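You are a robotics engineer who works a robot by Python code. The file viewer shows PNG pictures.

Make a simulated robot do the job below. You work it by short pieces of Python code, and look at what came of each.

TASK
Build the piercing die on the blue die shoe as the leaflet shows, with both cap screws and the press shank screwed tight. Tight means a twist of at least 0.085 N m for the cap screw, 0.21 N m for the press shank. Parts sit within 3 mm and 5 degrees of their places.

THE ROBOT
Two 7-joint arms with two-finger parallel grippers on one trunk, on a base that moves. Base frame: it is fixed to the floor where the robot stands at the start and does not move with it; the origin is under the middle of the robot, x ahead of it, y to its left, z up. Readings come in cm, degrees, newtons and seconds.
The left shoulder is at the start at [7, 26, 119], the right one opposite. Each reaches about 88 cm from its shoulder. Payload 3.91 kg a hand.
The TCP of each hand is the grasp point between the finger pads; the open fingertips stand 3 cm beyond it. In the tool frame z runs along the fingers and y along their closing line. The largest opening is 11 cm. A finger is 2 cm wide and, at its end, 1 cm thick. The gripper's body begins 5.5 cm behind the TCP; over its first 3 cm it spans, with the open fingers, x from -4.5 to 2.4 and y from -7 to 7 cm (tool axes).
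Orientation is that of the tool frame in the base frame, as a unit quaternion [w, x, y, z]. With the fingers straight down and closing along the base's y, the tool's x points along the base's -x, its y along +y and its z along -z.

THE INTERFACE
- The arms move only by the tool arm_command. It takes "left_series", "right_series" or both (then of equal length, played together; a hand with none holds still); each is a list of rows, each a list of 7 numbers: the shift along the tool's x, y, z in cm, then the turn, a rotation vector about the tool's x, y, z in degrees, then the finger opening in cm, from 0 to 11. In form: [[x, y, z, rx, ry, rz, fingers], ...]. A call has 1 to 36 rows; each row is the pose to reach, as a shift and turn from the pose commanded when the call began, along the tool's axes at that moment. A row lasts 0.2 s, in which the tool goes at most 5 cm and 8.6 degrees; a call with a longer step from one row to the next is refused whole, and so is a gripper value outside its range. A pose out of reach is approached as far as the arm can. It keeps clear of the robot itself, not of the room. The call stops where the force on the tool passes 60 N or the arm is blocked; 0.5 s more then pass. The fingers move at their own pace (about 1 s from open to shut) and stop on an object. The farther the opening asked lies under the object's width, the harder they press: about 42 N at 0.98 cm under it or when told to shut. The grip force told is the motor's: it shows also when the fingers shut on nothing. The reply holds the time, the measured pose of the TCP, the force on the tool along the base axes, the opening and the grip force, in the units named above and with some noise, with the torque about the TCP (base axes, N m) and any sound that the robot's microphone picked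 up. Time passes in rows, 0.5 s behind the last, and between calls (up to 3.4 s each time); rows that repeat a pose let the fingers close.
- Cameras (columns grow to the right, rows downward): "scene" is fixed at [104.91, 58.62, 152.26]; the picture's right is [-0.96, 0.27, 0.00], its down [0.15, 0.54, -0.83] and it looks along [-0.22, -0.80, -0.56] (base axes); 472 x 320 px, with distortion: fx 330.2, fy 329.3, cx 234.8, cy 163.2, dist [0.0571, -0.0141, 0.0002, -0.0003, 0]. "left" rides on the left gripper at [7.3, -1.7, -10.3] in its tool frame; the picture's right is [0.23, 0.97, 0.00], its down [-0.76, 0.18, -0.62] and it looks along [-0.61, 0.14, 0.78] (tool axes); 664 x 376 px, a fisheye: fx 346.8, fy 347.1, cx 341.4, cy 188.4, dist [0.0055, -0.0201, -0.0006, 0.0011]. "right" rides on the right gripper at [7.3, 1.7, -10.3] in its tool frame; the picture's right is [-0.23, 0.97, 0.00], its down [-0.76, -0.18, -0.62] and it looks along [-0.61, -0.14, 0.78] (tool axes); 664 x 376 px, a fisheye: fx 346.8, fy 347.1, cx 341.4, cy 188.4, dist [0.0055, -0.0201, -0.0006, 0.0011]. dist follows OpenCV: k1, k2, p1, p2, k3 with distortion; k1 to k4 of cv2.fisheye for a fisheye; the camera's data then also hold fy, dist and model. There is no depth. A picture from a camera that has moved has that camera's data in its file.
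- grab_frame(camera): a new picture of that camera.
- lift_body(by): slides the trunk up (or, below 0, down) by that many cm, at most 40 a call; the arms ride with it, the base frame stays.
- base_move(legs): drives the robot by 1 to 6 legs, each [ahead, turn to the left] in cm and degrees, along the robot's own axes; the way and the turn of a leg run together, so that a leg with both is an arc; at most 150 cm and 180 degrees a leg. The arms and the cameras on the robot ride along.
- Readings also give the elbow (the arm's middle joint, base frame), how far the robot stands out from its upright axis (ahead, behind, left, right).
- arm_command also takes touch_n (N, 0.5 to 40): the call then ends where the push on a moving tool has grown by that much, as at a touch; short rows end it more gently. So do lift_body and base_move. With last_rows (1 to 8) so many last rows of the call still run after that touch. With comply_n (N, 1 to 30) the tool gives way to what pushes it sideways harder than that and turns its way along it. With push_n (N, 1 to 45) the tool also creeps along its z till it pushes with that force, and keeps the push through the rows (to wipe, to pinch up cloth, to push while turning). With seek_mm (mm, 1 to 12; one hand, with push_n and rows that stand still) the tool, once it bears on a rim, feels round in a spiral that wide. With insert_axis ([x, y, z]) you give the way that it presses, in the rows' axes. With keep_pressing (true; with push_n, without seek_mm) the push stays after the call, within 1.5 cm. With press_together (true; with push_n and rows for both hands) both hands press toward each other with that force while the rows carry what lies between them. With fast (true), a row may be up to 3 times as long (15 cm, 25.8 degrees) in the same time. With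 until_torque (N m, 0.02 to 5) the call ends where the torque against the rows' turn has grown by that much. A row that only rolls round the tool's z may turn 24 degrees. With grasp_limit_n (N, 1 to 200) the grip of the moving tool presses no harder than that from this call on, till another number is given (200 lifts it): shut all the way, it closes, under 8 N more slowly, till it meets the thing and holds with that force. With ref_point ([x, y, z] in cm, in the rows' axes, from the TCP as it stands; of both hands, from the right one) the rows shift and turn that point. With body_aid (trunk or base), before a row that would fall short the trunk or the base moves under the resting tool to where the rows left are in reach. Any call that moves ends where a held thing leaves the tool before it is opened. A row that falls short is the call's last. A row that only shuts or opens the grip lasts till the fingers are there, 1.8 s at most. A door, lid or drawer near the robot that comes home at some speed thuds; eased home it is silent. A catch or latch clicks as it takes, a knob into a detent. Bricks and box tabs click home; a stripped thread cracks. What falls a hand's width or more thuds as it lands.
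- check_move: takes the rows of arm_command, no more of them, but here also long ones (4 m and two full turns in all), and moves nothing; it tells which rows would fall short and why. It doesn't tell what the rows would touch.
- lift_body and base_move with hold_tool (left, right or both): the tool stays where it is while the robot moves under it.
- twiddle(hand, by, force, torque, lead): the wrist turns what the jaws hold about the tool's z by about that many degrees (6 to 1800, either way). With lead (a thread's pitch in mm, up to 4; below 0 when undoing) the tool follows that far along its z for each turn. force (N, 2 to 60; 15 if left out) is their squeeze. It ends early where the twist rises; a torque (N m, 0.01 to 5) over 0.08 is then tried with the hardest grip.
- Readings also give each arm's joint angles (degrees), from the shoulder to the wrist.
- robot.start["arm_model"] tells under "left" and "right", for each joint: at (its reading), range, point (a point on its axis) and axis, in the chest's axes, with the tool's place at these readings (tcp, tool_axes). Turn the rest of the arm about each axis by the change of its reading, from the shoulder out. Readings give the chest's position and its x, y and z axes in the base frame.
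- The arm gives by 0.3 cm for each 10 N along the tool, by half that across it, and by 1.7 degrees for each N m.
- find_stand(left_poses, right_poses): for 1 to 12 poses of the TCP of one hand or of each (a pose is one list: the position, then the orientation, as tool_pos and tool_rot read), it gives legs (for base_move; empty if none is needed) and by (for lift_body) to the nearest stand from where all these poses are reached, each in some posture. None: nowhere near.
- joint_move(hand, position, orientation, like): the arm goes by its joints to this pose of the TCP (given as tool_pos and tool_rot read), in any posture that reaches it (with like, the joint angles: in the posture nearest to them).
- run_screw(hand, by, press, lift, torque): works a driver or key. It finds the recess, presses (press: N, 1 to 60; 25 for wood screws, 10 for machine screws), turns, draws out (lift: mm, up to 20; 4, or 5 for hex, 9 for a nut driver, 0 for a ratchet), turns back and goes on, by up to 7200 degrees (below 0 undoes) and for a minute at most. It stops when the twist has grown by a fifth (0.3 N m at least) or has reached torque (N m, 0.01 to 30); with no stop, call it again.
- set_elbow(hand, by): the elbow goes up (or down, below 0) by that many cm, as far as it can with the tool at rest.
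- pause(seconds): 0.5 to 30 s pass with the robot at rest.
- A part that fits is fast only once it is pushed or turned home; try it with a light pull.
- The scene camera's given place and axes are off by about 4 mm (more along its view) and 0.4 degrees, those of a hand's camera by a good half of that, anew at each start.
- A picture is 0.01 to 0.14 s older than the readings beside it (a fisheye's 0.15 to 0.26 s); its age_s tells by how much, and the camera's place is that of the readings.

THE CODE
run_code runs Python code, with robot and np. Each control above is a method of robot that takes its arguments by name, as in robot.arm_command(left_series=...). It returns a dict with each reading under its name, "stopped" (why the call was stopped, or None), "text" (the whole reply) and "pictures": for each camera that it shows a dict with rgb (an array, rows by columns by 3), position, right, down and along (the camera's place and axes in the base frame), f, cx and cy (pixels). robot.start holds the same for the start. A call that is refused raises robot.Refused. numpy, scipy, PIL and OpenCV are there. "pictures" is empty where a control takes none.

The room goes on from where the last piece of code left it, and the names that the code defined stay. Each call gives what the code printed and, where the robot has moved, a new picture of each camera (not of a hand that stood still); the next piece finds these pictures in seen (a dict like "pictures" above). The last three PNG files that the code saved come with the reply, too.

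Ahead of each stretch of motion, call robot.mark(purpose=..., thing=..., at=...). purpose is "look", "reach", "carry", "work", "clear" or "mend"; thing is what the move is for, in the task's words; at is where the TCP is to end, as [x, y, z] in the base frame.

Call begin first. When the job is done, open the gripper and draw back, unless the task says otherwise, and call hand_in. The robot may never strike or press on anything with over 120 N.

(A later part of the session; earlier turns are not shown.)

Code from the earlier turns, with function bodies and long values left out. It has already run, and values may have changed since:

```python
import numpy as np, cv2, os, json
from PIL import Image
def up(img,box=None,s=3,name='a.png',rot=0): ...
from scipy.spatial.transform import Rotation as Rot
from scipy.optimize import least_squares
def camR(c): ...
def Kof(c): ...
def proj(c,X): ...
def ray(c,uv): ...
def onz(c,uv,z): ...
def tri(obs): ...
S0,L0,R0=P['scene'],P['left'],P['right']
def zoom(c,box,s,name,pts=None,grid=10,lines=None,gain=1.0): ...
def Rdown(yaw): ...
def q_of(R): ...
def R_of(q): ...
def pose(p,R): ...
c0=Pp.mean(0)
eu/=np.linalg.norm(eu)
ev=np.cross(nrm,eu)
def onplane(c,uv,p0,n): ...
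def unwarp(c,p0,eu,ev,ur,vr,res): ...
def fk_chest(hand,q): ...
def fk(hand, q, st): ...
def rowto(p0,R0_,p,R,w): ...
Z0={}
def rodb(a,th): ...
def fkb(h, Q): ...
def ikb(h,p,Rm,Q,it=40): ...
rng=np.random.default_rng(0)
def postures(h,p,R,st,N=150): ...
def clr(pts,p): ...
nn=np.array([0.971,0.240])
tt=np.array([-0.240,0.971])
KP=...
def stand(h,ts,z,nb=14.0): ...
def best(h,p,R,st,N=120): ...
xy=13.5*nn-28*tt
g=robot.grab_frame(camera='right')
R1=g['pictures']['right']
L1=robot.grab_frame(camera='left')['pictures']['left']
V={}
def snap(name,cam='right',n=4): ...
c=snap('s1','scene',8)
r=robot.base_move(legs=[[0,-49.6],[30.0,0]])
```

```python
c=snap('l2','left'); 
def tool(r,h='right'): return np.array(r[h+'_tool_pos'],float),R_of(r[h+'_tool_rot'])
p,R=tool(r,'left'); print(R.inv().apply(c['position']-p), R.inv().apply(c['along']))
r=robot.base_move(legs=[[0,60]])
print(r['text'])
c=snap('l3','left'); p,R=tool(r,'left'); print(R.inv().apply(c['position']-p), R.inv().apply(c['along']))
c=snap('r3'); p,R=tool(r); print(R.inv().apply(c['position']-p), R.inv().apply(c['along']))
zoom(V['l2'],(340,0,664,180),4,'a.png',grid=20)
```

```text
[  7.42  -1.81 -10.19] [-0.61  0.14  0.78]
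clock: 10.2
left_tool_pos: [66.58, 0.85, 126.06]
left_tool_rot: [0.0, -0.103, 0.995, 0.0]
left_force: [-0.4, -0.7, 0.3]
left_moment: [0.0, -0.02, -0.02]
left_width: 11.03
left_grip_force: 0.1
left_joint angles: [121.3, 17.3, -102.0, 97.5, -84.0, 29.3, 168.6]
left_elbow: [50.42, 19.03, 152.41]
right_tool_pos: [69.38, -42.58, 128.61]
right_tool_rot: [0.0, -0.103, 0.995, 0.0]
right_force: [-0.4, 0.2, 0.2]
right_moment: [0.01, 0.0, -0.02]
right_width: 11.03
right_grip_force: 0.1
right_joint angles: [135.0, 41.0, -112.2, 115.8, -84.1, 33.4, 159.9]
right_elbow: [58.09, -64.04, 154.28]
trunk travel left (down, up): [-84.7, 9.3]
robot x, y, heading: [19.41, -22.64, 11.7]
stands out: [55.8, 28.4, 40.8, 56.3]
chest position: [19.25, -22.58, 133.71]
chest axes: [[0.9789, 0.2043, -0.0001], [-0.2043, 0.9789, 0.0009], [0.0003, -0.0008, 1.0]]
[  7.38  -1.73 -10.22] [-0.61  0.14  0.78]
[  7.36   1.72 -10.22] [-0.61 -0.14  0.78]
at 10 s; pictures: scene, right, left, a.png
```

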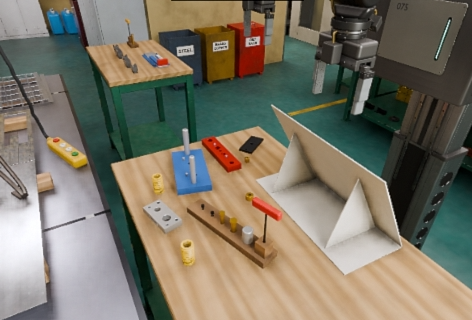

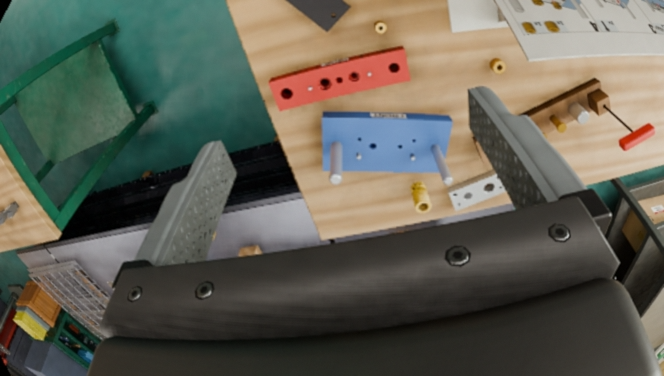

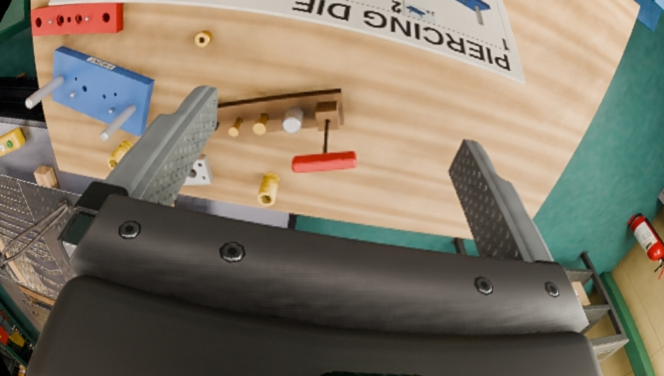

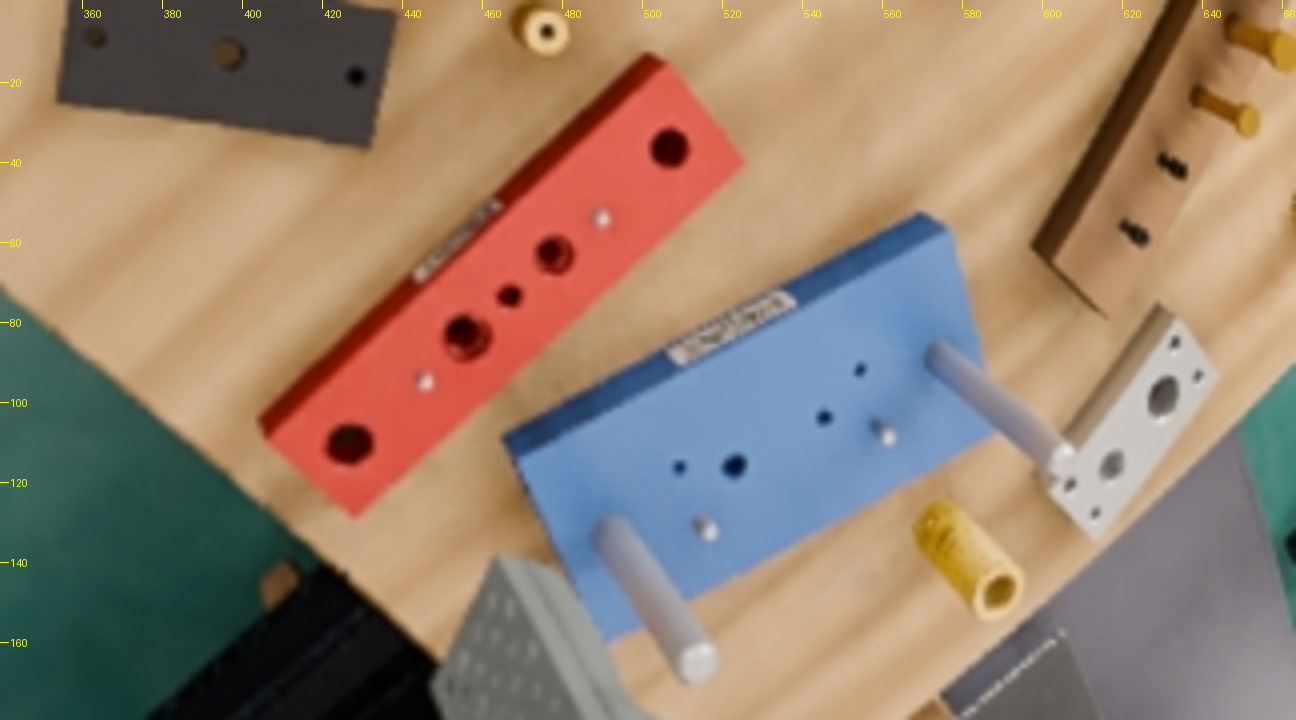

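```python
zoom(V['r3'],(260,10,520,220),5,'a.png',grid=10)
zoom(V['l3'],(170,20,370,215),6,'b.png',grid=10)
zoom(V['r3'],(440,40,664,220),5.5,'c.png',grid=10)
```

```text
at 10 s; pictures: a.png, b.png, c.png
```

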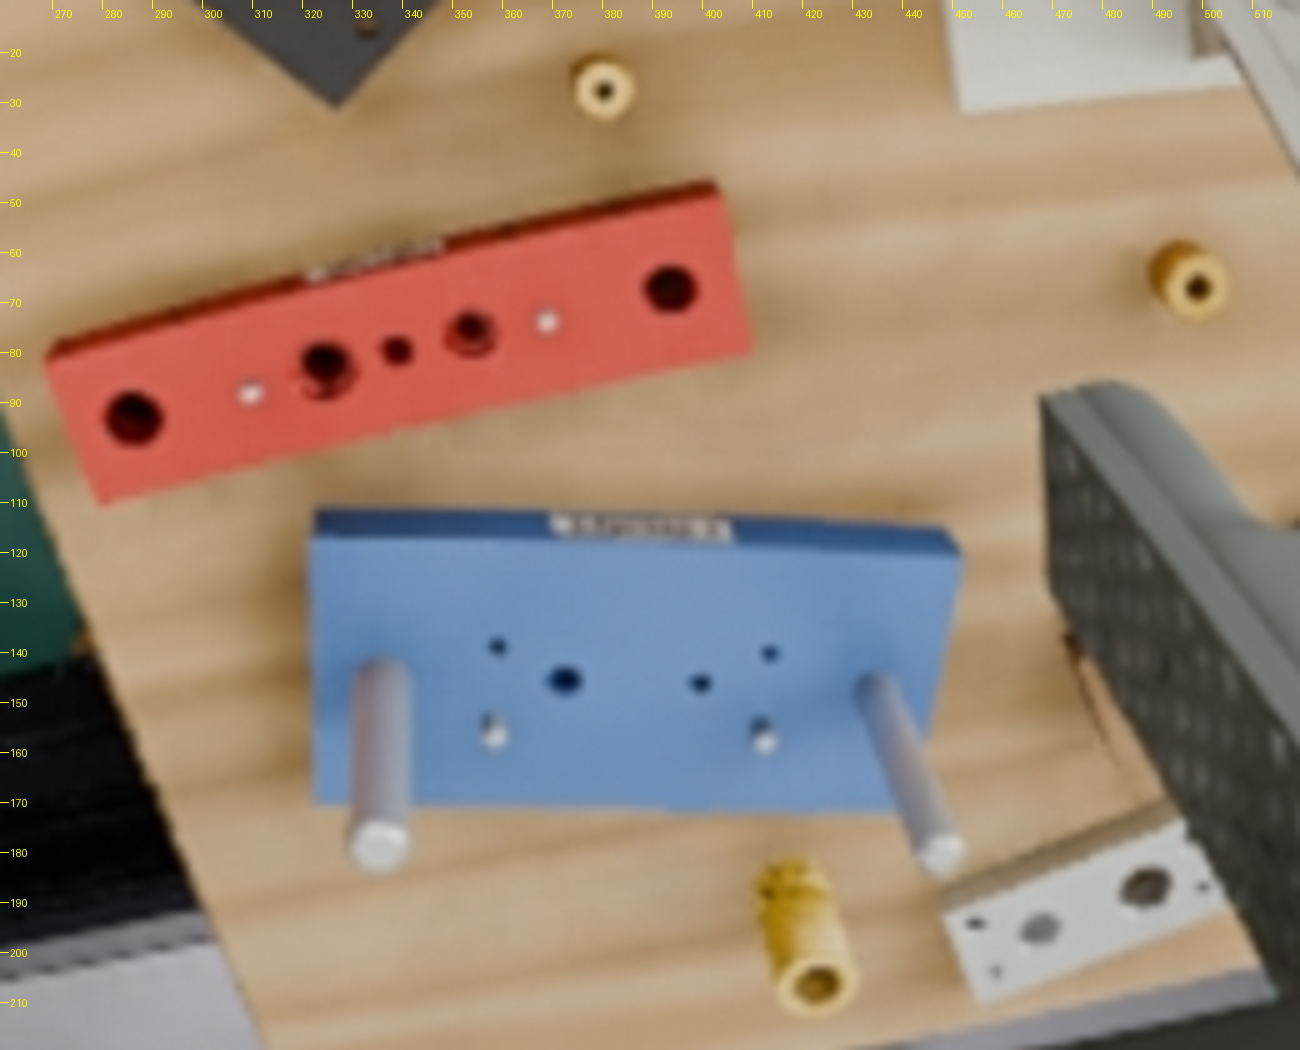

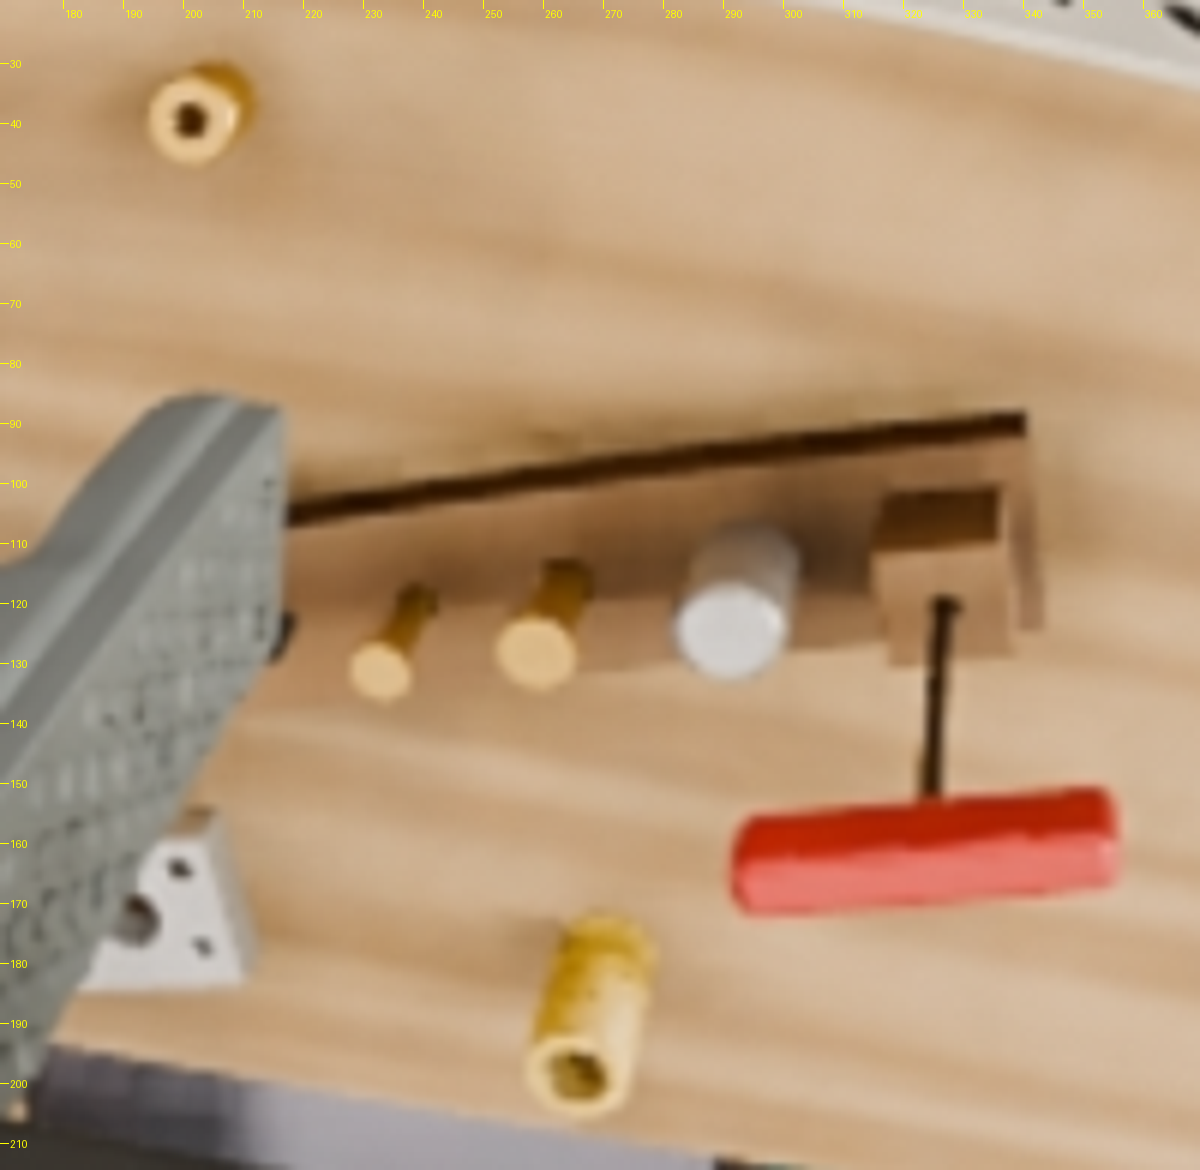

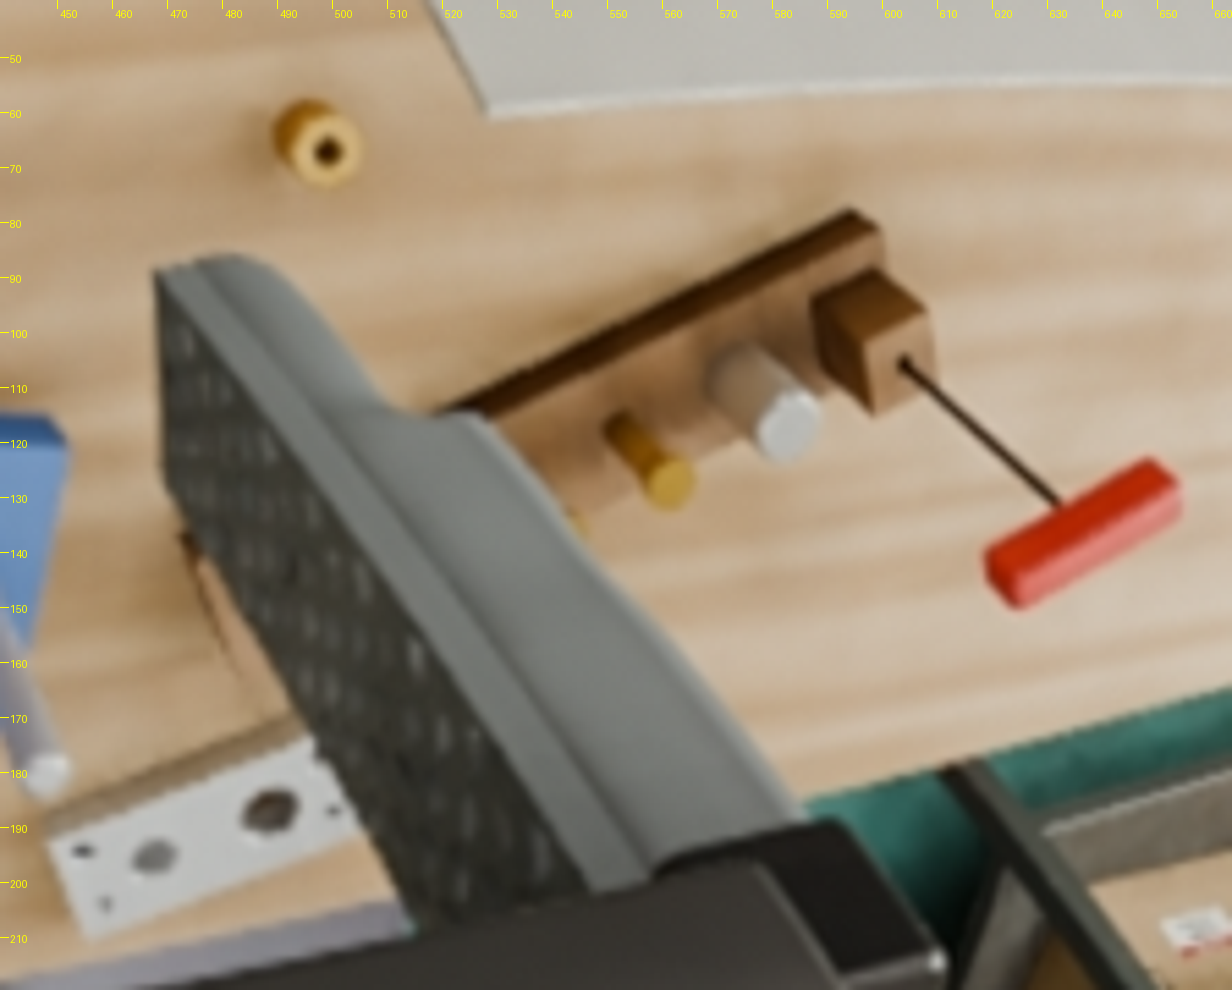

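```python
V['r0']=dict(R0,cam='right'); V['l0']=dict(L0,cam='left'); 
CAL={'left':np.zeros(6),'right':np.zeros(6),'scene':np.zeros(6)}
def corr(c,d=None,e=None):
    d=CAL[c['cam']] if d is None else d
    if e is not None: d=d+e
    R=camR(c); o=dict(c); o['position']=np.asarray(c['position'])+d[:3]@R
    R2=Rot.from_rotvec(d[3:],degrees=True).as_matrix().T@R
    o['right'],o['down'],o['along']=R2; return o
OBS={}
def ob(name,**kw):
    OBS.setdefault(name,{}).update(kw)
ob('sh_t1',r3=(359,139),l2=(509.3,116.3)); ob('sh_t2',r3=(413.5,140.2),l2=(554.5,92))
ob('sh_big',r3=(372.4,145.6),l2=(523,116)); ob('sh_small',r3=(399.6,146.2),l2=(545.5,103.8))
ob('post1top',r3=(335.3,179),l2=(514,165),s1=(184.7,129.5)); ob('post2top',r3=(447.8,180.2),l2=(605,114),s1=(191.3,156.3))
ob('pin1top',r3=(358.3,156.8),l2=(516.5,132.3),s1=(183,157.3)); ob('pin2top',r3=(412.7,158),l2=(561.3,108.7),s1=(186.2,173.2))
ob('red_h1',r3=(286.3,93),l2=(426.7,110.3),s1=(209.7,139.8)); ob('red_h2',r3=(393.5,67.3),l2=(506.8,36.4),s1=(231.3,162.1))
ob('red_c',r3=(339,79.6),l2=(466.8,73.4),s1=(220,150))
ob('red_p1',r3=(309.7,88.2),l2=(445.7,94.9),s1=(214.2,143.3)); ob('red_p2',r3=(369,73.8),l2=(490,54),s1=(226,155.3))
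ob('sb',r3=(380.4,27.6),l2=(476.2,7.5),r0=(340,223),s1=(246.6,157.2)); ob('bb',r3=(499.2,67),l3=(201.3,39.5),s1=(249.3,194.2))
ob('spr1',r3=(423,206.3),l2=(588.8,147),s1=(156.6,175.5)); ob('spr2',l3=(265.7,198.3),s1=(186.8,244))
ob('die_big',r3=(488.6,186.8),l2=(630.3,98.5),s1=(166.2,217.5)); ob('die_small',r3=(467.5,195.3),l2=(617.3,115.7),s1=(157,209))
ob('die_d1',r3=(454.7,194.2),l2=(606.8,120.5),s1=(158,202.2)); ob('die_d2',l3=(199.4,164.2),l2=(633.2,85.2),s1=(176,219.3))
ob('die_s1',r3=(458.7,203.8),l2=(613.3,127.7),s1=(149,206.8)); ob('die_s2',r3=(500.2,186.9),l3=(203.3,177),l2=(639,93.5),s1=(166.8,224.5))
ob('pu_big',r3=(561.8,127.3),l3=(258.8,128.5),s1=(232.9,219.5)); ob('pu_small',l3=(232.9,131.5),l2=(651.3,29.5),s1=(221.5,212))
ob('shank',r3=(582.7,117),l3=(291.2,124.7),s1=(247,229)); ob('keyhole',r3=(604,105.7),l3=(327,120.2),s1=(263.5,241.3))
ob('blk_c',r0=(263.5,205.3),l2=(396.3,12.7),s1=(251,143.4)); ob('blk_h1',r0=(234.3,192.7),l2=(363,8.5)); ob('blk_h2',r0=(292,216.8),l2=(428.5,18.5),r3=(333,15.5))
ob('lf1',l0=(32.5,37),r0=(383,101.5)); ob('lf2',l0=(104,14),r0=(489.5,63)); ob('lf3',l0=(12,77),r0=(399.5,149)); ob('lf4',l0=(80,57),r0=(514,108))
ob('leafcorner',r3=(528.5,61),s1=(271,104.5))
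PT={}
def bundle(OBS,verbose=True,sv=(0.04,0.04),spx={'scene':0.4,'left':0.4,'right':0.4}):
    names=[n for n in OBS if len(OBS[n])>=2]; views=sorted({v for n in names for v in OBS[n]}); cams=['left','right','scene']
    X0=np.array([tri([(corr(V[v]),uv) for v,uv in OBS[n].items()])[0] for n in names])
    byv={v:([i for i,n in enumerate(names) if v in OBS[n]],np.array([OBS[n][v] for n in names if v in OBS[n]])) for v in views}
    pri={'left':[.25]*3+[.25]*3,'right':[.25]*3+[.25]*3,'scene':[.4,.4,.7,.4,.4,.4]}
    nv=len(views)
    def f(x):
        D=x[:18].reshape(3,6); E=x[18:18+6*nv].reshape(nv,6); X=x[18+6*nv:].reshape(-1,3); res=[]
        for j,v in enumerate(views):
            c=corr(V[v],D[cams.index(V[v]['cam'])],E[j]); idx,uv=byv[v]
            res.append(((proj(c,X[idx])-uv)/spx[V[v]['cam']]).ravel())
        res.append((D/np.array([pri[c] for c in cams])).ravel()); res.append((E/np.array([sv[0]]*3+[sv[1]]*3)).ravel())
        return np.concatenate(res)
    x0=np.r_[np.concatenate([CAL[c] for c in cams]),np.zeros(6*nv),X0.ravel()]
    s=least_squares(f,x0,loss='soft_l1',f_scale=1.5); x=s.x
    sd=np.sqrt(np.diag(np.linalg.inv(s.jac.T@s.jac)))
    for i,c in enumerate(cams): CAL[c]=x[6*i:6*i+6]; print(c,CAL[c],'sd',sd[6*i:6*i+6])
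    X=x[18+6*nv:].reshape(-1,3); E=x[18:18+6*nv].reshape(nv,6); SD=sd[18+6*nv:].reshape(-1,3)
    for i,n in enumerate(names):
        PT[n]=X[i]
        if verbose: print(n,X[i],SD[i],{v:tuple(np.round(proj(corr(V[v],None,E[views.index(v)]),X[i])-uv,1).tolist()) for v,uv in OBS[n].items()})
    return E,views
E,views=bundle(OBS); print(views); print(E)
```

```text
left [ 0.13  0.29  0.26 -0.14 -0.28  0.21] sd [0.14 0.19 0.19 0.17 0.13 0.1 ]
right [ 0.22  0.03 -0.1  -0.39 -0.1   0.15] sd [0.17 0.19 0.18 0.19 0.16 0.11]
scene [ 0.09  0.06  1.09 -0.22  0.31 -0.1 ] sd [0.3  0.33 0.48 0.18 0.16 0.21]
sh_t1 [ 92.26 -39.9   87.76] [0.45 0.18 0.65] {'r3': (0.0, -0.0), 'l2': (-0.0, 0.0)}
sh_t2 [ 92.66 -30.4   87.72] [0.47 0.24 0.68] {'r3': (-0.0, 0.0), 'l2': (0.0, -0.0)}
sh_big [ 93.7  -37.57  87.69] [0.48 0.19 0.67] {'r3': (-0.0, 0.0), 'l2': (0.0, -0.0)}
sh_small [ 93.98 -32.75  87.55] [0.49 0.23 0.68] {'r3': (-0.0, 0.0), 'l2': (0.0, -0.0)}
post1top [ 93.55 -43.85  97.24] [0.23 0.17 0.27] {'r3': (0.3, 0.0), 'l2': (-0.3, 0.1), 's1': (0.1, -0.0)}
post2top [ 94.19 -26.31  97.23] [0.22 0.17 0.25] {'r3': (0.2, -0.2), 'l2': (-0.1, 0.4), 's1': (0.2, 0.1)}
pin1top [ 95.44 -40.02  88.49] [0.24 0.17 0.28] {'r3': (0.2, -0.0), 'l2': (-0.2, 0.2), 's1': (0.1, 0.0)}
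pin2top [ 95.9  -30.39  88.48] [0.23 0.17 0.27] {'r3': (-0.1, 0.1), 'l2': (0.1, -0.2), 's1': (-0.2, -0.1)}
red_h1 [ 83.49 -51.57  87.28] [0.21 0.16 0.31] {'r3': (-0.0, 0.1), 'l2': (-0.0, -0.1), 's1': (0.1, 0.0)}
red_h2 [ 79.55 -34.47  87.27] [0.19 0.14 0.28] {'r3': (0.1, 0.0), 'l2': (-0.1, -0.0), 's1': (-0.1, -0.1)}
red_c [ 81.48 -43.02  87.4 ] [0.2  0.15 0.29] {'r3': (-0.1, 0.0), 'l2': (0.1, -0.0), 's1': (0.1, 0.0)}
red_p1 [ 82.61 -47.67  87.8 ] [0.21 0.16 0.3 ] {'r3': (-0.0, -0.0), 'l2': (0.0, -0.0), 's1': (0.0, 0.0)}
red_p2 [ 80.43 -38.35  87.82] [0.19 0.15 0.28] {'r3': (0.0, -0.0), 'l2': (-0.0, -0.0), 's1': (-0.0, -0.0)}
sb [ 73.27 -36.59  86.83] [0.17 0.14 0.25] {'r3': (0.1, 0.2), 'l2': (-0.0, -0.2), 'r0': (-0.2, 0.0), 's1': (-0.1, 0.1)}
bb [ 78.78 -16.48  86.86] [0.18 0.15 0.25] {'r3': (0.1, 0.0), 'l3': (-0.1, -0.1), 's1': (-0.2, 0.1)}
spr1 [105.12 -27.88  91.06] [0.26 0.19 0.27] {'r3': (-0.1, -0.1), 'l2': (0.1, 0.1), 's1': (0.1, 0.1)}
spr2 [100.48   1.92  90.88] [0.25 0.21 0.26] {'l3': (-0.0, 0.0), 's1': (0.0, 0.0)}
die_big [104.26 -13.07  86.8 ] [0.25 0.2  0.26] {'r3': (0.0, 0.1), 'l2': (-0.1, -0.1), 's1': (-0.0, -0.0)}
die_small [106.4  -17.34  86.76] [0.26 0.2  0.27] {'r3': (0.0, 0.1), 'l2': (-0.1, 0.1), 's1': (0.1, 0.1)}
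die_d1 [105.91 -20.28  86.81] [0.26 0.2  0.27] {'r3': (-0.0, -0.1), 'l2': (0.1, 0.1), 's1': (-0.1, -0.0)}
die_d2 [101.71 -11.64  86.76] [0.24 0.2  0.26] {'l3': (-0.1, 0.2), 'l2': (-0.1, -0.2), 's1': (0.0, -0.0)}
die_s1 [108.59 -18.91  86.83] [0.27 0.21 0.27] {'r3': (-0.1, 0.0), 'l2': (0.1, -0.2), 's1': (-0.1, -0.1)}
die_s2 [104.37 -10.34  86.76] [0.25 0.2  0.26] {'r3': (-0.1, 0.1), 'l3': (0.0, 0.3), 'l2': (-0.2, -0.4), 's1': (-0.0, -0.1)}
pu_big [87.61 -3.15 90.89] [0.2  0.17 0.24] {'r3': (-0.1, 0.4), 'l3': (0.1, -0.2), 's1': (0.1, -0.0)}
pu_small [89.8  -6.85 90.74] [0.21 0.17 0.25] {'l3': (0.0, -0.3), 'l2': (0.2, 0.2), 's1': (-0.1, 0.1)}
shank [85.1   1.16 90.88] [0.19 0.18 0.24] {'r3': (0.2, 0.0), 'l3': (-0.2, -0.0), 's1': (0.1, 0.2)}
keyhole [82.37  5.84 90.69] [0.19 0.18 0.25] {'r3': (-0.3, -0.2), 'l3': (0.2, 0.3), 's1': (0.1, -0.2)}
blk_c [ 68.07 -47.12  85.84] [0.17 0.14 0.26] {'r0': (-0.1, -0.1), 'l2': (0.2, 0.1), 's1': (0.1, -0.1)}
blk_h1 [ 64.86 -50.67  85.7 ] [0.17 0.14 0.27] {'r0': (-0.2, -0.1), 'l2': (0.2, 0.0)}
blk_h2 [ 71.4  -43.63  85.74] [0.17 0.14 0.27] {'r0': (0.3, 0.1), 'l2': (-0.0, 0.2), 'r3': (-0.1, -0.3)}
lf1 [ 55.28 -27.07  86.82] [0.17 0.13 0.26] {'l0': (0.0, -0.3), 'r0': (0.0, 0.2)}
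lf2 [ 52.64 -13.69  86.64] [0.15 0.12 0.24] {'l0': (-0.0, 0.1), 'r0': (0.0, -0.1)}
lf3 [ 58.65 -26.36  92.3 ] [0.18 0.13 0.25] {'l0': (0.0, -0.1), 'r0': (0.0, 0.1)}
lf4 [ 55.88 -13.06  92.35] [0.16 0.13 0.23] {'l0': (-0.1, 0.3), 'r0': (-0.0, -0.3)}
leafcorner [ 69.87 -25.8  111.54] [0.15 0.15 0.24] {'r3': (0.0, -0.1), 's1': (-0.2, -0.0)}
['l0', 'l2', 'l3', 'r0', 'r3', 's1']
[[-0.    0.    0.    0.   -0.    0.01]
 [-0.    0.01  0.01 -0.   -0.01 -0.  ]
 [ 0.   -0.   -0.01 -0.    0.   -0.  ]
 [-0.01 -0.01 -0.    0.01 -0.01 -0.  ]
 [ 0.02  0.01  0.   -0.01  0.01  0.01]
 [ 0.    0.    0.   -0.    0.   -0.  ]]
at 10 s; pictures: none, as the robot has not moved
```

```python
robot.mark(purpose="reach",thing="die plate",at=[105.2,-15.3,100])
r=robot.base_move(legs=[[0,52]])
print(r['text'])
def stof(r):
    a=np.array(r['chest axes']); c=r['chest position']
    return (c[0],c[1],np.degrees(np.arctan2(a[0][1],a[0][0])),c[2])
print(stof(r))
c=snap('r4'); 
for k,p,y in [('dieHi',(103,-13,101),116),('die',(105.15,-15.3,88.5),116)]:
    b=best('right',p,Rdown(y),stof(r),250); print(k,b[0],b[1].round(0),b[2],b[3][3])
p0,Rr=tool(r)
rows=[rowto(p0,Rr,p0+(np.array([103,-13,101])-p0)*s,Rdown(64+52*s),8) for s in np.linspace(0.1,1,10)]+[rowto(p0,Rr,[105.15,-15.3,88.5],Rdown(116),8)]
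print(robot.check_move(right_series=rows)['text'])
```

```text
clock: 13.1
left_tool_pos: [30.23, 29.11, 126.14]
left_tool_rot: [0.0, -0.528, 0.849, 0.001]
left_force: [-0.2, 0.5, 0.5]
left_moment: [-0.03, 0.04, 0.0]
left_width: 11.03
left_grip_force: 0.1
left_joint angles: [121.3, 17.3, -102.0, 97.5, -84.0, 29.3, 168.6]
left_elbow: [6.0, 27.67, 152.44]
right_tool_pos: [65.96, 4.67, 128.68]
right_tool_rot: [-0.001, -0.526, 0.85, 0.0]
right_force: [-0.5, -0.5, -0.1]
right_moment: [0.01, 0.02, 0.02]
right_width: 11.03
right_grip_force: 0.0
right_joint angles: [135.0, 41.0, -112.2, 115.8, -84.1, 33.4, 160.0]
right_elbow: [76.18, -17.76, 154.39]
trunk travel left (down, up): [-84.7, 9.3]
robot x, y, heading: [18.87, -22.63, 63.5]
stands out: [55.8, 28.4, 40.8, 56.3]
chest position: [19.4, -22.42, 133.67]
chest axes: [[0.4437, 0.8962, 0.0], [-0.8962, 0.4437, 0.0008], [0.0007, -0.0003, 1.0]]
(19.4, -22.42, np.float64(63.66043080350543), 133.67)
dieHi 16.856547212084692 [  99.   64. -128.   54.  -67.   21.   30.] 23.487792505586505 [ 83.7  -25.71 134.61]
die 22.155415357559804 [  70.   53. -125.   25.  -51.   37.   27.] 15.327491305186028 [ 81.6  -20.1  123.59]
every row is in reach
at 13 s; pictures: scene, right, left
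```

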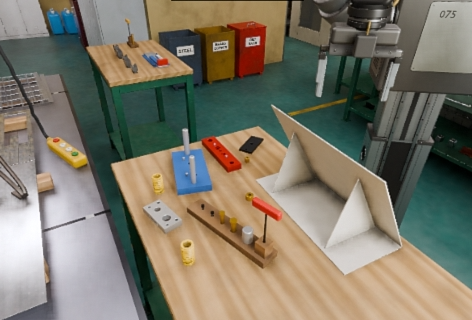

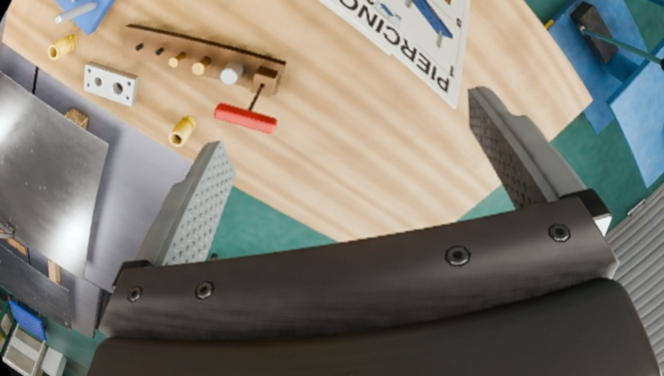

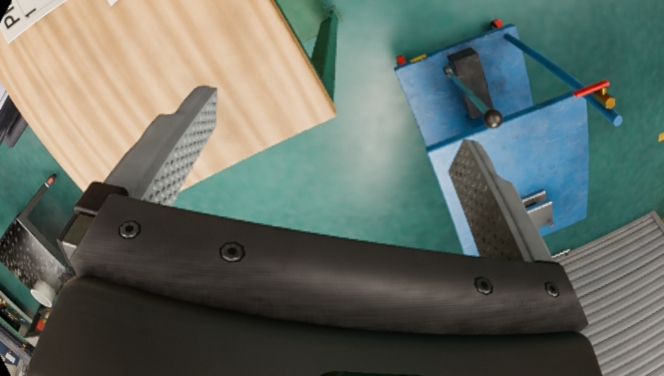

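```python
from scipy.spatial.transform import Slerp
LAST={'r':r}
def yawof(R):
    x=R.apply([1,0,0]); return (np.degrees(np.arctan2(-x[1],-x[0])))
def tilt(R):
    z=R.apply([0,0,1]); return np.degrees(z[:2])
def show(r):
    p,R=tool(r)
    print('t',r.get('clock'),'stop',r['stopped'],'| p',p,'yaw %.2f'%yawof(R),'tilt',tilt(R),'| w',r['right_width'],'g',r['right_grip_force'],'F',r['right_force'],'M',r['right_moment'])
    print('   q',r['right_joint angles'],'elbow',r['right_elbow'],'chest',r['chest position'])
    keys=('clock','left_','right_','trunk','robot x','stands','chest')
    for l in r['text'].split('\n'):
        if not l.startswith(keys): print('   >>',l)
def cur():
    return tool(LAST['r'])
def plan(wps,v=4.0,w=8.0,ease=True,p0=None,R0_=None,w0=None):
    """wps: list of (pos, yaw (unwrapped deg, or None), width). rounded path; returns world samples"""
    if p0 is None: p0,R0_=cur()
    if w0 is None: w0=LAST.get('wcmd',LAST['r']['right_width'])
    y0=yawof(R0_); ys=[y0]; Ps=[p0]; Ws=[w0]
    for wp in wps:
        p,y,wd=wp[:3]; Ps.append(np.array(p,float))
        if y is None: y=ys[-1]
        elif isinstance(y,tuple): y=ys[-1]+((y[0]-ys[-1])%360 if y[1]>0 else -((ys[-1]-y[0])%360))
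        else: y=ys[-1]+(y-ys[-1]+180)%360-180
        ys.append(y); Ws.append(Ws[-1] if wd is None else wd)
    K=np.c_[np.array(Ps),ys,Ws]
    seg=np.maximum(np.linalg.norm(np.diff(K[:,:3],axis=0),axis=1)/v,np.abs(np.diff(K[:,3]))/w).clip(0.3)
    T=np.r_[0,np.cumsum(seg)]; N=int(np.ceil(T[-1]-1e-6))+(1 if ease and T[-1]>2 else 0)
    ts=np.arange(1,N+1)/N
    if ease and T[-1]>2:
        vv=np.ones(N); vv[0]=vv[-1]=0.5; ts=np.cumsum(vv)/vv.sum()
    return np.stack([np.interp(ts*T[-1],T,K[:,j]) for j in range(5)],1),p0,R0_
def mkrows(S,p0,R0_,level=True):
    Rt0=Rdown(yawof(R0_)).inv()*R0_
    rows=[]; n=len(S)
    for i,s in enumerate(S):
        f=1-min(1,(i+1)/min(n,3)) if level else 1
        R=Rdown(s[3])*Rot.from_rotvec(Rt0.as_rotvec()*f)
        rows.append(rowto(p0,R0_,s[:3],R,s[4]))
    return rows
def go(wps,v=4.0,w=8.0,hold=0,check=True,level=True,dry=False,**kw):
    S,p0,R0_=plan(wps,v,w); rows=mkrows(S,p0,R0_,level); rows+= [rows[-1]]*hold
    if check or dry:
        t=robot.check_move(right_series=rows[:36])['text']
        if dry or 'every row' not in t:
            print('CHECK',len(rows),t); return None
    r=robot.arm_command(right_series=rows,**kw); LAST['r']=r; LAST['wcmd']=rows[-1][6]; show(r); return r
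def settle(t=0.5):
    r=robot.pause(seconds=t); LAST['r']=r; show(r); return r
def look(name,n=4):
    c=snap(name,'right',n); p,R=cur(); c['tp']=p; c['tR']=R
    print(name,'cam in tool',R.inv().apply(c['position']-p)); return c
LAST['wcmd']=11
robot.mark(purpose="reach",thing="die plate",at=[104,-14,101])
go([((104,-14,101),116,7.5)])
look('r5')
```

```text
t 17.0 stop None | p [104.06 -13.95 101.08] yaw 115.99 tilt [-0.06 -0.1 ] | w 7.53 g 0.1 F [0.2, -0.1, -0.8] M [0.02, -0.02, 0.04]
   q [97.0, 63.7, -127.4, 48.6, -67.7, 22.4, 26.0] elbow [83.66, -25.16, 134.31] chest [19.3, -22.44, 133.72]
   >> right joints allow a turn about the tool's z of: [160.0, -200.0]
r5 cam in tool [  7.3    1.76 -10.28]
at 17 s; pictures: scene, right
```

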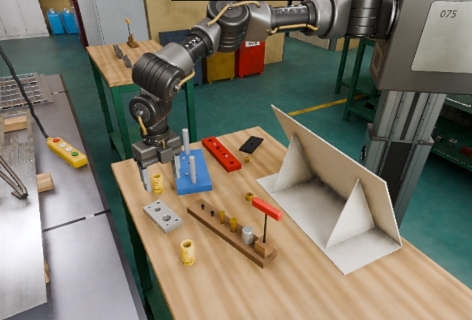

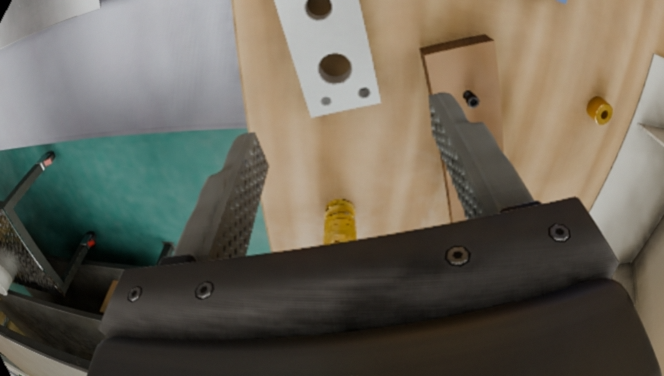

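```python
from scipy.ndimage import map_coordinates, gaussian_filter1d
def lin(c):
    if 'lin' not in c: c['lin']=(c['rgb']/255.)**2.2
    return c['lin']
def sample(c,uv,wt=(1/3,1/3,1/3),g=1.0):
    im=((c['rgb']/255.)**g)@np.array(wt)
    return map_coordinates(im,[uv[...,1],uv[...,0]],order=3,mode='nearest')
def circ(v,ctr,rad,sign=0,span=0.4,arc=(0,360),wt=(1/3,1/3,1/3),fixr=False,n=48,it=3,ret=False):
    """fit a horizontal circle's edge in view v. sign +1: brighter outside"""
    c=corr(V[v]) if isinstance(v,str) else v; ctr=np.array(ctr,float); a=np.radians(np.linspace(arc[0],arc[1],n,endpoint=False)); d=np.c_[np.cos(a),np.sin(a),0*a]
    for k in range(it):
        rs=np.linspace(rad*(1-span),rad*(1+span),61)
        X=ctr+d[:,None]*rs[None,:,None]; I=sample(c,proj(c,X),wt)
        G=gaussian_filter1d(I,2,axis=1,order=1,mode='nearest'); G=np.abs(G) if sign==0 else G*sign
        j=G.argmax(1); gm=G.max(1); rr=[]
        for i in range(n):
            wgt=(G[i]-0.6*gm[i]).clip(0); lo=hi=j[i]
            while lo>0 and wgt[lo-1]>0: lo-=1
            while hi<60 and wgt[hi+1]>0: hi+=1
            rr.append((wgt[lo:hi+1]*rs[lo:hi+1]).sum()/(wgt[lo:hi+1].sum()+1e-12) if wgt[lo:hi+1].sum()>0 else rad)
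        E_=ctr+d*np.array(rr)[:,None]; W=np.sqrt((gm/np.median(gm)).clip(0.01,1))
        f=lambda x:W*(np.linalg.norm(E_[:,:2]-x[:2],axis=1)-(rad if fixr else x[2]))
        s=least_squares(f,np.r_[ctr[:2],rad],loss='cauchy',f_scale=0.015); ctr[:2]=s.x[:2]
        if not fixr: rad=s.x[2]
    uv=proj(c,ctr); rms=np.median(np.abs(s.fun))
    return (ctr,rad,uv,rms,proj(c,E_))
def ring(c,ctr,rad,n=40):
    a=np.linspace(0,2*np.pi,n); return proj(c,np.array(ctr)+rad*np.c_[np.cos(a),np.sin(a),0*a])
c=corr(V['r5']); Ls=[]
for nme,rad in [('die_big',1.1),('die_d2',.35),('die_s2',.25)]:
    o=circ('r5',PT[nme],rad,+1,0.45); print(nme,PT[nme],o[:4]); Ls.append(ring(c,o[0],o[1])); ob(nme,r5=tuple(o[2]))
zoom(V['r5'],(260,0,520,140),5,'a.png',lines=Ls,pts=proj(c,[PT[k] for k in('die_small','die_big','die_d2','die_s2')]),gain=1.2)
zoom(V['r5'],(560,70,640,140),8,'b.png',pts=proj(c,[PT['bb']]),gain=1.2)
zoom(V['r4'],(30,0,300,160),4.5,'c.png',pts=proj(corr(V['r4']),list(PT.values())))
```

```text
die_big [104.26 -13.07  86.8 ] (array([104.1 , -12.95,  86.8 ]), np.float64(1.2109814808965433), array([334.57,  68.44]), np.float64(0.008161409803578904))
die_d2 [101.71 -11.64  86.76] (array([101.52, -11.54,  86.76]), np.float64(0.41743353558048485), array([363.72,  92.17]), np.float64(0.00886665035867942))
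die_s2 [104.37 -10.34  86.76] (array([104.22, -10.19,  86.76]), np.float64(0.3617722483457923), array([325.56, 100.67]), np.float64(0.008488965252244884))
at 17 s; pictures: a.png, b.png, c.png
```

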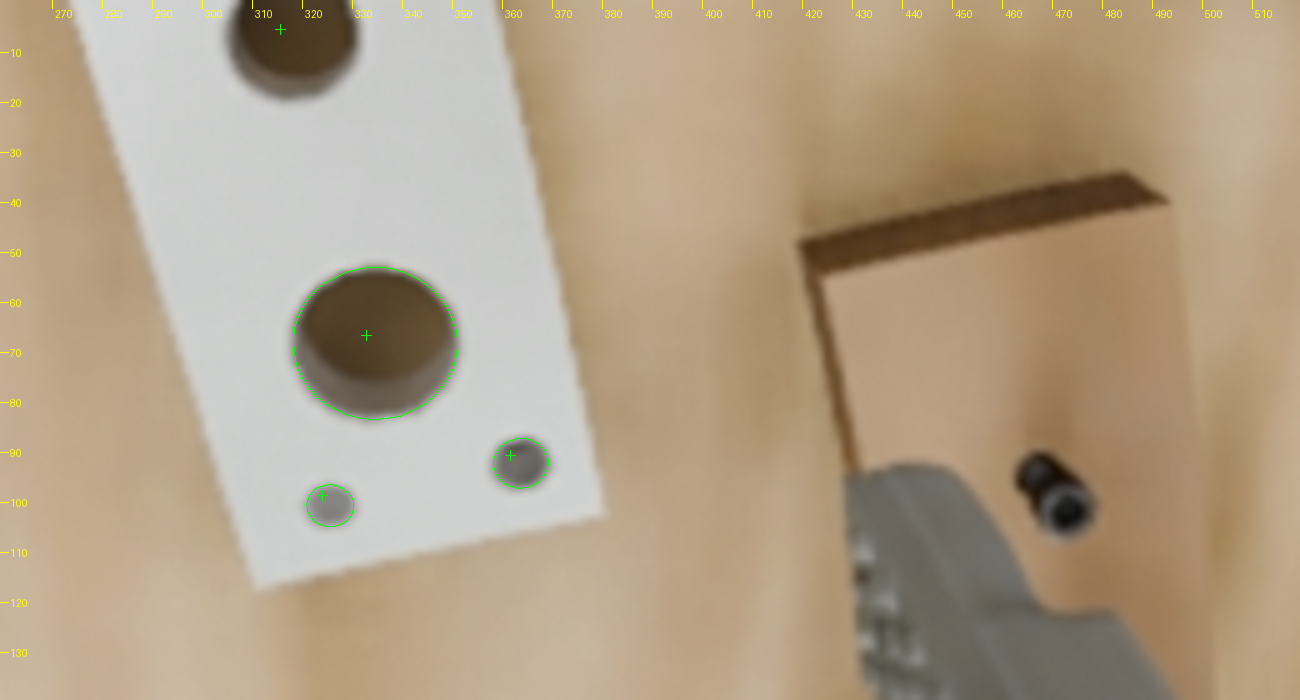

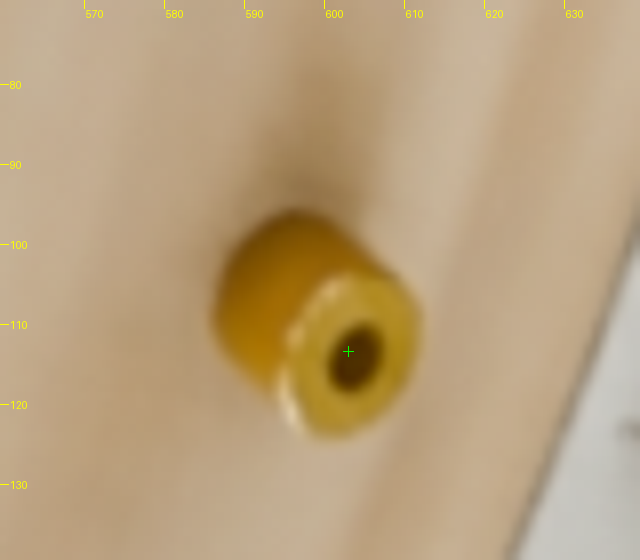

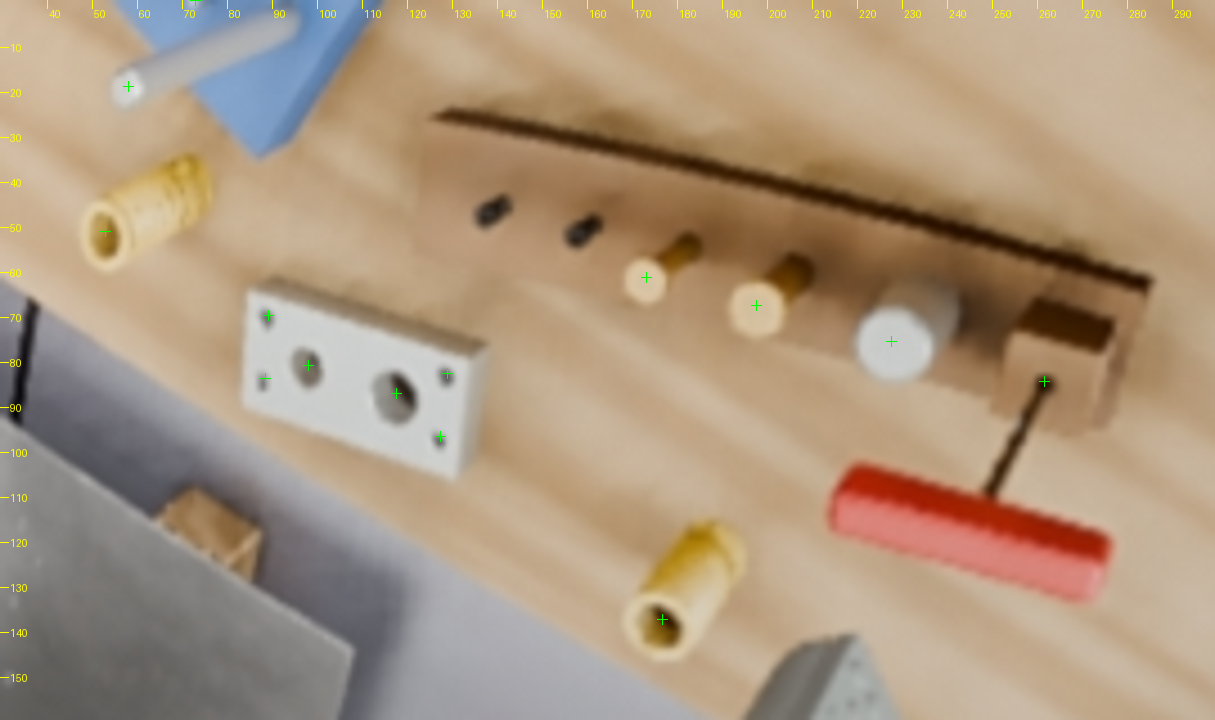

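```python
ob('bb',r5=(603.9,114.2)); 
o=circ('r5',PT['die_small']+[-.16,.12,0],.95,+1,0.3,arc=(0,230)); print(o[:4]); ob('die_small',r5=tuple(o[2]))
ob('post2top',r4=(57.6,19.2)); ob('spr1',r4=(52.7,51.8)); ob('spr2',r4=(176,138.2)); ob('die_big',r4=(117.1,87.6)); ob('die_small',r4=(97.6,81))
ob('die_d1',r4=(88.5,70)); ob('die_d2',r4=(128.4,83)); ob('die_s1',r4=(87.8,84.2)); ob('die_s2',r4=(127,97.2))
ob('pu_small',r4=(172.7,62)); ob('pu_big',r4=(197.5,68)); ob('shank',r4=(228.2,76.2)); ob('keyhole',r4=(261.7,84.6))
ob('scr1',r5=(472.8,101.8),r4=(137.5,47.3),l2=(624,58.5),s1=(202.4,204.6))
E,views=bundle(OBS)
c=corr(V['r5'])
print(onz(c,[(310.3,117.8),(380.8,102.6),(275,0),(359,0)],PT['die_big'][2]))
```

```text
(array([106.21, -17.25,  86.76]), np.float64(0.9071970173628892), array([318.04,   7.21]), np.float64(0.006594191566877067))
left [ 0.12  0.27  0.18 -0.13 -0.27  0.23] sd [0.11 0.17 0.17 0.15 0.1  0.08]
right [ 0.14 -0.07 -0.11 -0.42 -0.    0.22] sd [0.09 0.16 0.17 0.13 0.11 0.06]
scene [ 0.16 -0.    1.23 -0.23  0.32 -0.05] sd [0.26 0.3  0.29 0.17 0.15 0.19]
sh_t1 [ 92.12 -39.88  87.89] [0.41 0.11 0.65] {'r3': (0.0, -0.0), 'l2': (-0.0, 0.0)}
sh_t2 [ 92.51 -30.4   87.88] [0.43 0.21 0.67] {'r3': (-0.0, 0.0), 'l2': (0.0, -0.0)}
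sh_big [ 93.55 -37.55  87.83] [0.44 0.13 0.66] {'r3': (-0.0, 0.0), 'l2': (0.0, -0.0)}
sh_small [ 93.83 -32.74  87.7 ] [0.45 0.18 0.68] {'r3': (-0.0, 0.0), 'l2': (0.0, -0.0)}
post1top [ 93.44 -43.82  97.3 ] [0.13 0.09 0.25] {'r3': (0.3, 0.1), 'l2': (-0.3, 0.0), 's1': (0.1, -0.1)}
post2top [ 94.09 -26.29  97.28] [0.1  0.09 0.21] {'r3': (0.3, -0.2), 'l2': (-0.2, 0.3), 's1': (0.2, 0.1), 'r4': (-0.1, 0.0)}
pin1top [ 95.33 -39.99  88.56] [0.12 0.1  0.25] {'r3': (0.2, -0.0), 'l2': (-0.2, 0.1), 's1': (0.1, 0.0)}
pin2top [ 95.8  -30.37  88.56] [0.11 0.1  0.24] {'r3': (-0.1, 0.1), 'l2': (0.0, -0.3), 's1': (-0.2, -0.1)}
red_h1 [ 83.4  -51.52  87.33] [0.12 0.09 0.29] {'r3': (-0.1, 0.2), 'l2': (0.0, -0.1), 's1': (0.1, 0.0)}
red_h2 [ 79.47 -34.44  87.33] [0.09 0.08 0.25] {'r3': (0.2, 0.0), 'l2': (-0.2, 0.0), 's1': (-0.1, -0.1)}
red_c [ 81.39 -42.98  87.46] [0.1  0.08 0.27] {'r3': (-0.1, 0.0), 'l2': (0.0, -0.1), 's1': (0.0, 0.0)}
red_p1 [ 82.52 -47.62  87.85] [0.11 0.09 0.28] {'r3': (-0.1, 0.0), 'l2': (0.0, -0.0), 's1': (-0.0, 0.0)}
red_p2 [ 80.35 -38.31  87.88] [0.09 0.08 0.26] {'r3': (0.0, 0.0), 'l2': (-0.0, 0.0), 's1': (-0.0, -0.0)}
sb [ 73.2  -36.55  86.85] [0.08 0.07 0.23] {'r3': (0.1, 0.2), 'l2': (-0.1, -0.2), 'r0': (-0.2, 0.1), 's1': (-0.1, 0.2)}
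bb [ 78.71 -16.5   86.91] [0.07 0.07 0.2 ] {'r3': (-0.1, 0.0), 'l3': (-0.1, -0.2), 's1': (-0.3, 0.0), 'r5': (-0.1, 0.2)}
spr1 [105.03 -27.84  91.11] [0.11 0.1  0.23] {'r3': (0.0, -0.0), 'l2': (0.1, 0.1), 's1': (0.0, 0.2), 'r4': (-0.1, -0.1)}
spr2 [100.42   1.91  91.01] [0.12 0.09 0.22] {'l3': (-0.1, 0.2), 's1': (-0.1, -0.1), 'r4': (0.3, -0.2)}
die_big [104.16 -13.07  86.9 ] [0.08 0.09 0.21] {'r3': (-0.0, 0.1), 'l2': (-0.1, -0.0), 's1': (-0.1, -0.0), 'r5': (0.0, 0.0), 'r4': (0.1, 0.0)}
die_small [106.25 -17.34  86.88] [0.08 0.09 0.22] {'r3': (0.0, -0.0), 'l2': (-0.1, 0.0), 's1': (0.2, -0.1), 'r5': (-0.0, -0.0), 'r4': (0.1, 0.1)}
die_d1 [105.78 -20.28  86.91] [0.11 0.1  0.23] {'r3': (-0.0, -0.1), 'l2': (0.0, 0.1), 's1': (-0.0, -0.1), 'r4': (0.1, 0.1)}
die_d2 [101.59 -11.66  86.86] [0.08 0.09 0.21] {'l3': (-0.2, 0.1), 'l2': (-0.2, -0.1), 's1': (0.0, -0.1), 'r5': (-0.1, 0.1), 'r4': (0.1, -0.1)}
die_s1 [108.47 -18.91  86.94] [0.11 0.11 0.23] {'r3': (-0.2, 0.1), 'l2': (0.1, -0.1), 's1': (-0.1, -0.1), 'r4': (0.1, 0.0)}
die_s2 [104.28 -10.33  86.86] [0.08 0.09 0.21] {'r3': (-0.1, 0.1), 'l3': (0.0, 0.4), 'l2': (-0.2, -0.4), 's1': (-0.0, -0.1), 'r5': (0.0, -0.0), 'r4': (0.1, -0.0)}
pu_big [87.53 -3.15 90.96] [0.08 0.08 0.21] {'r3': (-0.1, 0.4), 'l3': (0.2, -0.3), 's1': (0.1, -0.0), 'r4': (-0.1, -0.0)}
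pu_small [89.73 -6.84 90.84] [0.09 0.08 0.21] {'l3': (0.1, -0.2), 'l2': (0.3, 0.3), 's1': (-0.1, 0.1), 'r4': (0.1, -0.2)}
shank [85.02  1.19 90.94] [0.09 0.08 0.21] {'r3': (0.2, -0.0), 'l3': (0.1, 0.0), 's1': (0.2, 0.3), 'r4': (-0.4, -0.1)}
keyhole [82.29  5.82 90.76] [0.09 0.08 0.22] {'r3': (-0.4, -0.3), 'l3': (0.1, 0.2), 's1': (0.2, -0.2), 'r4': (-0.1, 0.2)}
blk_c [ 67.99 -47.07  85.84] [0.09 0.09 0.25] {'r0': (-0.1, -0.1), 'l2': (0.1, 0.1), 's1': (0.1, -0.0)}
blk_h1 [ 64.79 -50.63  85.68] [0.09 0.09 0.26] {'r0': (-0.2, -0.1), 'l2': (0.2, 0.0)}
blk_h2 [ 71.34 -43.59  85.73] [0.09 0.08 0.25] {'r0': (0.3, 0.1), 'l2': (-0.1, 0.2), 'r3': (-0.1, -0.3)}
lf1 [ 55.18 -27.05  86.88] [0.12 0.08 0.25] {'l0': (0.0, -0.3), 'r0': (0.0, 0.2)}
lf2 [ 52.56 -13.69  86.7 ] [0.09 0.07 0.22] {'l0': (-0.0, 0.1), 'r0': (0.0, -0.1)}
lf3 [ 58.55 -26.35  92.35] [0.13 0.07 0.23] {'l0': (0.0, -0.2), 'r0': (0.0, 0.2)}
lf4 [ 55.8  -13.06  92.4 ] [0.1  0.07 0.22] {'l0': (-0.1, 0.3), 'r0': (-0.0, -0.3)}
leafcorner [ 69.8  -25.81 111.54] [0.08 0.11 0.23] {'r3': (0.0, -0.1), 's1': (-0.3, -0.0)}
scr1 [ 93.68 -13.72  88.48] [0.07 0.08 0.21] {'r5': (0.1, -0.2), 'r4': (-0.1, -0.0), 'l2': (0.7, -0.1), 's1': (-0.0, 0.3)}
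[[105.16  -8.63  86.9 ]
 [100.08 -11.14  86.9 ]
 [109.27 -17.34  86.9 ]
 [103.63 -18.46  86.9 ]]
at 17 s; pictures: none, as the robot has not moved
```

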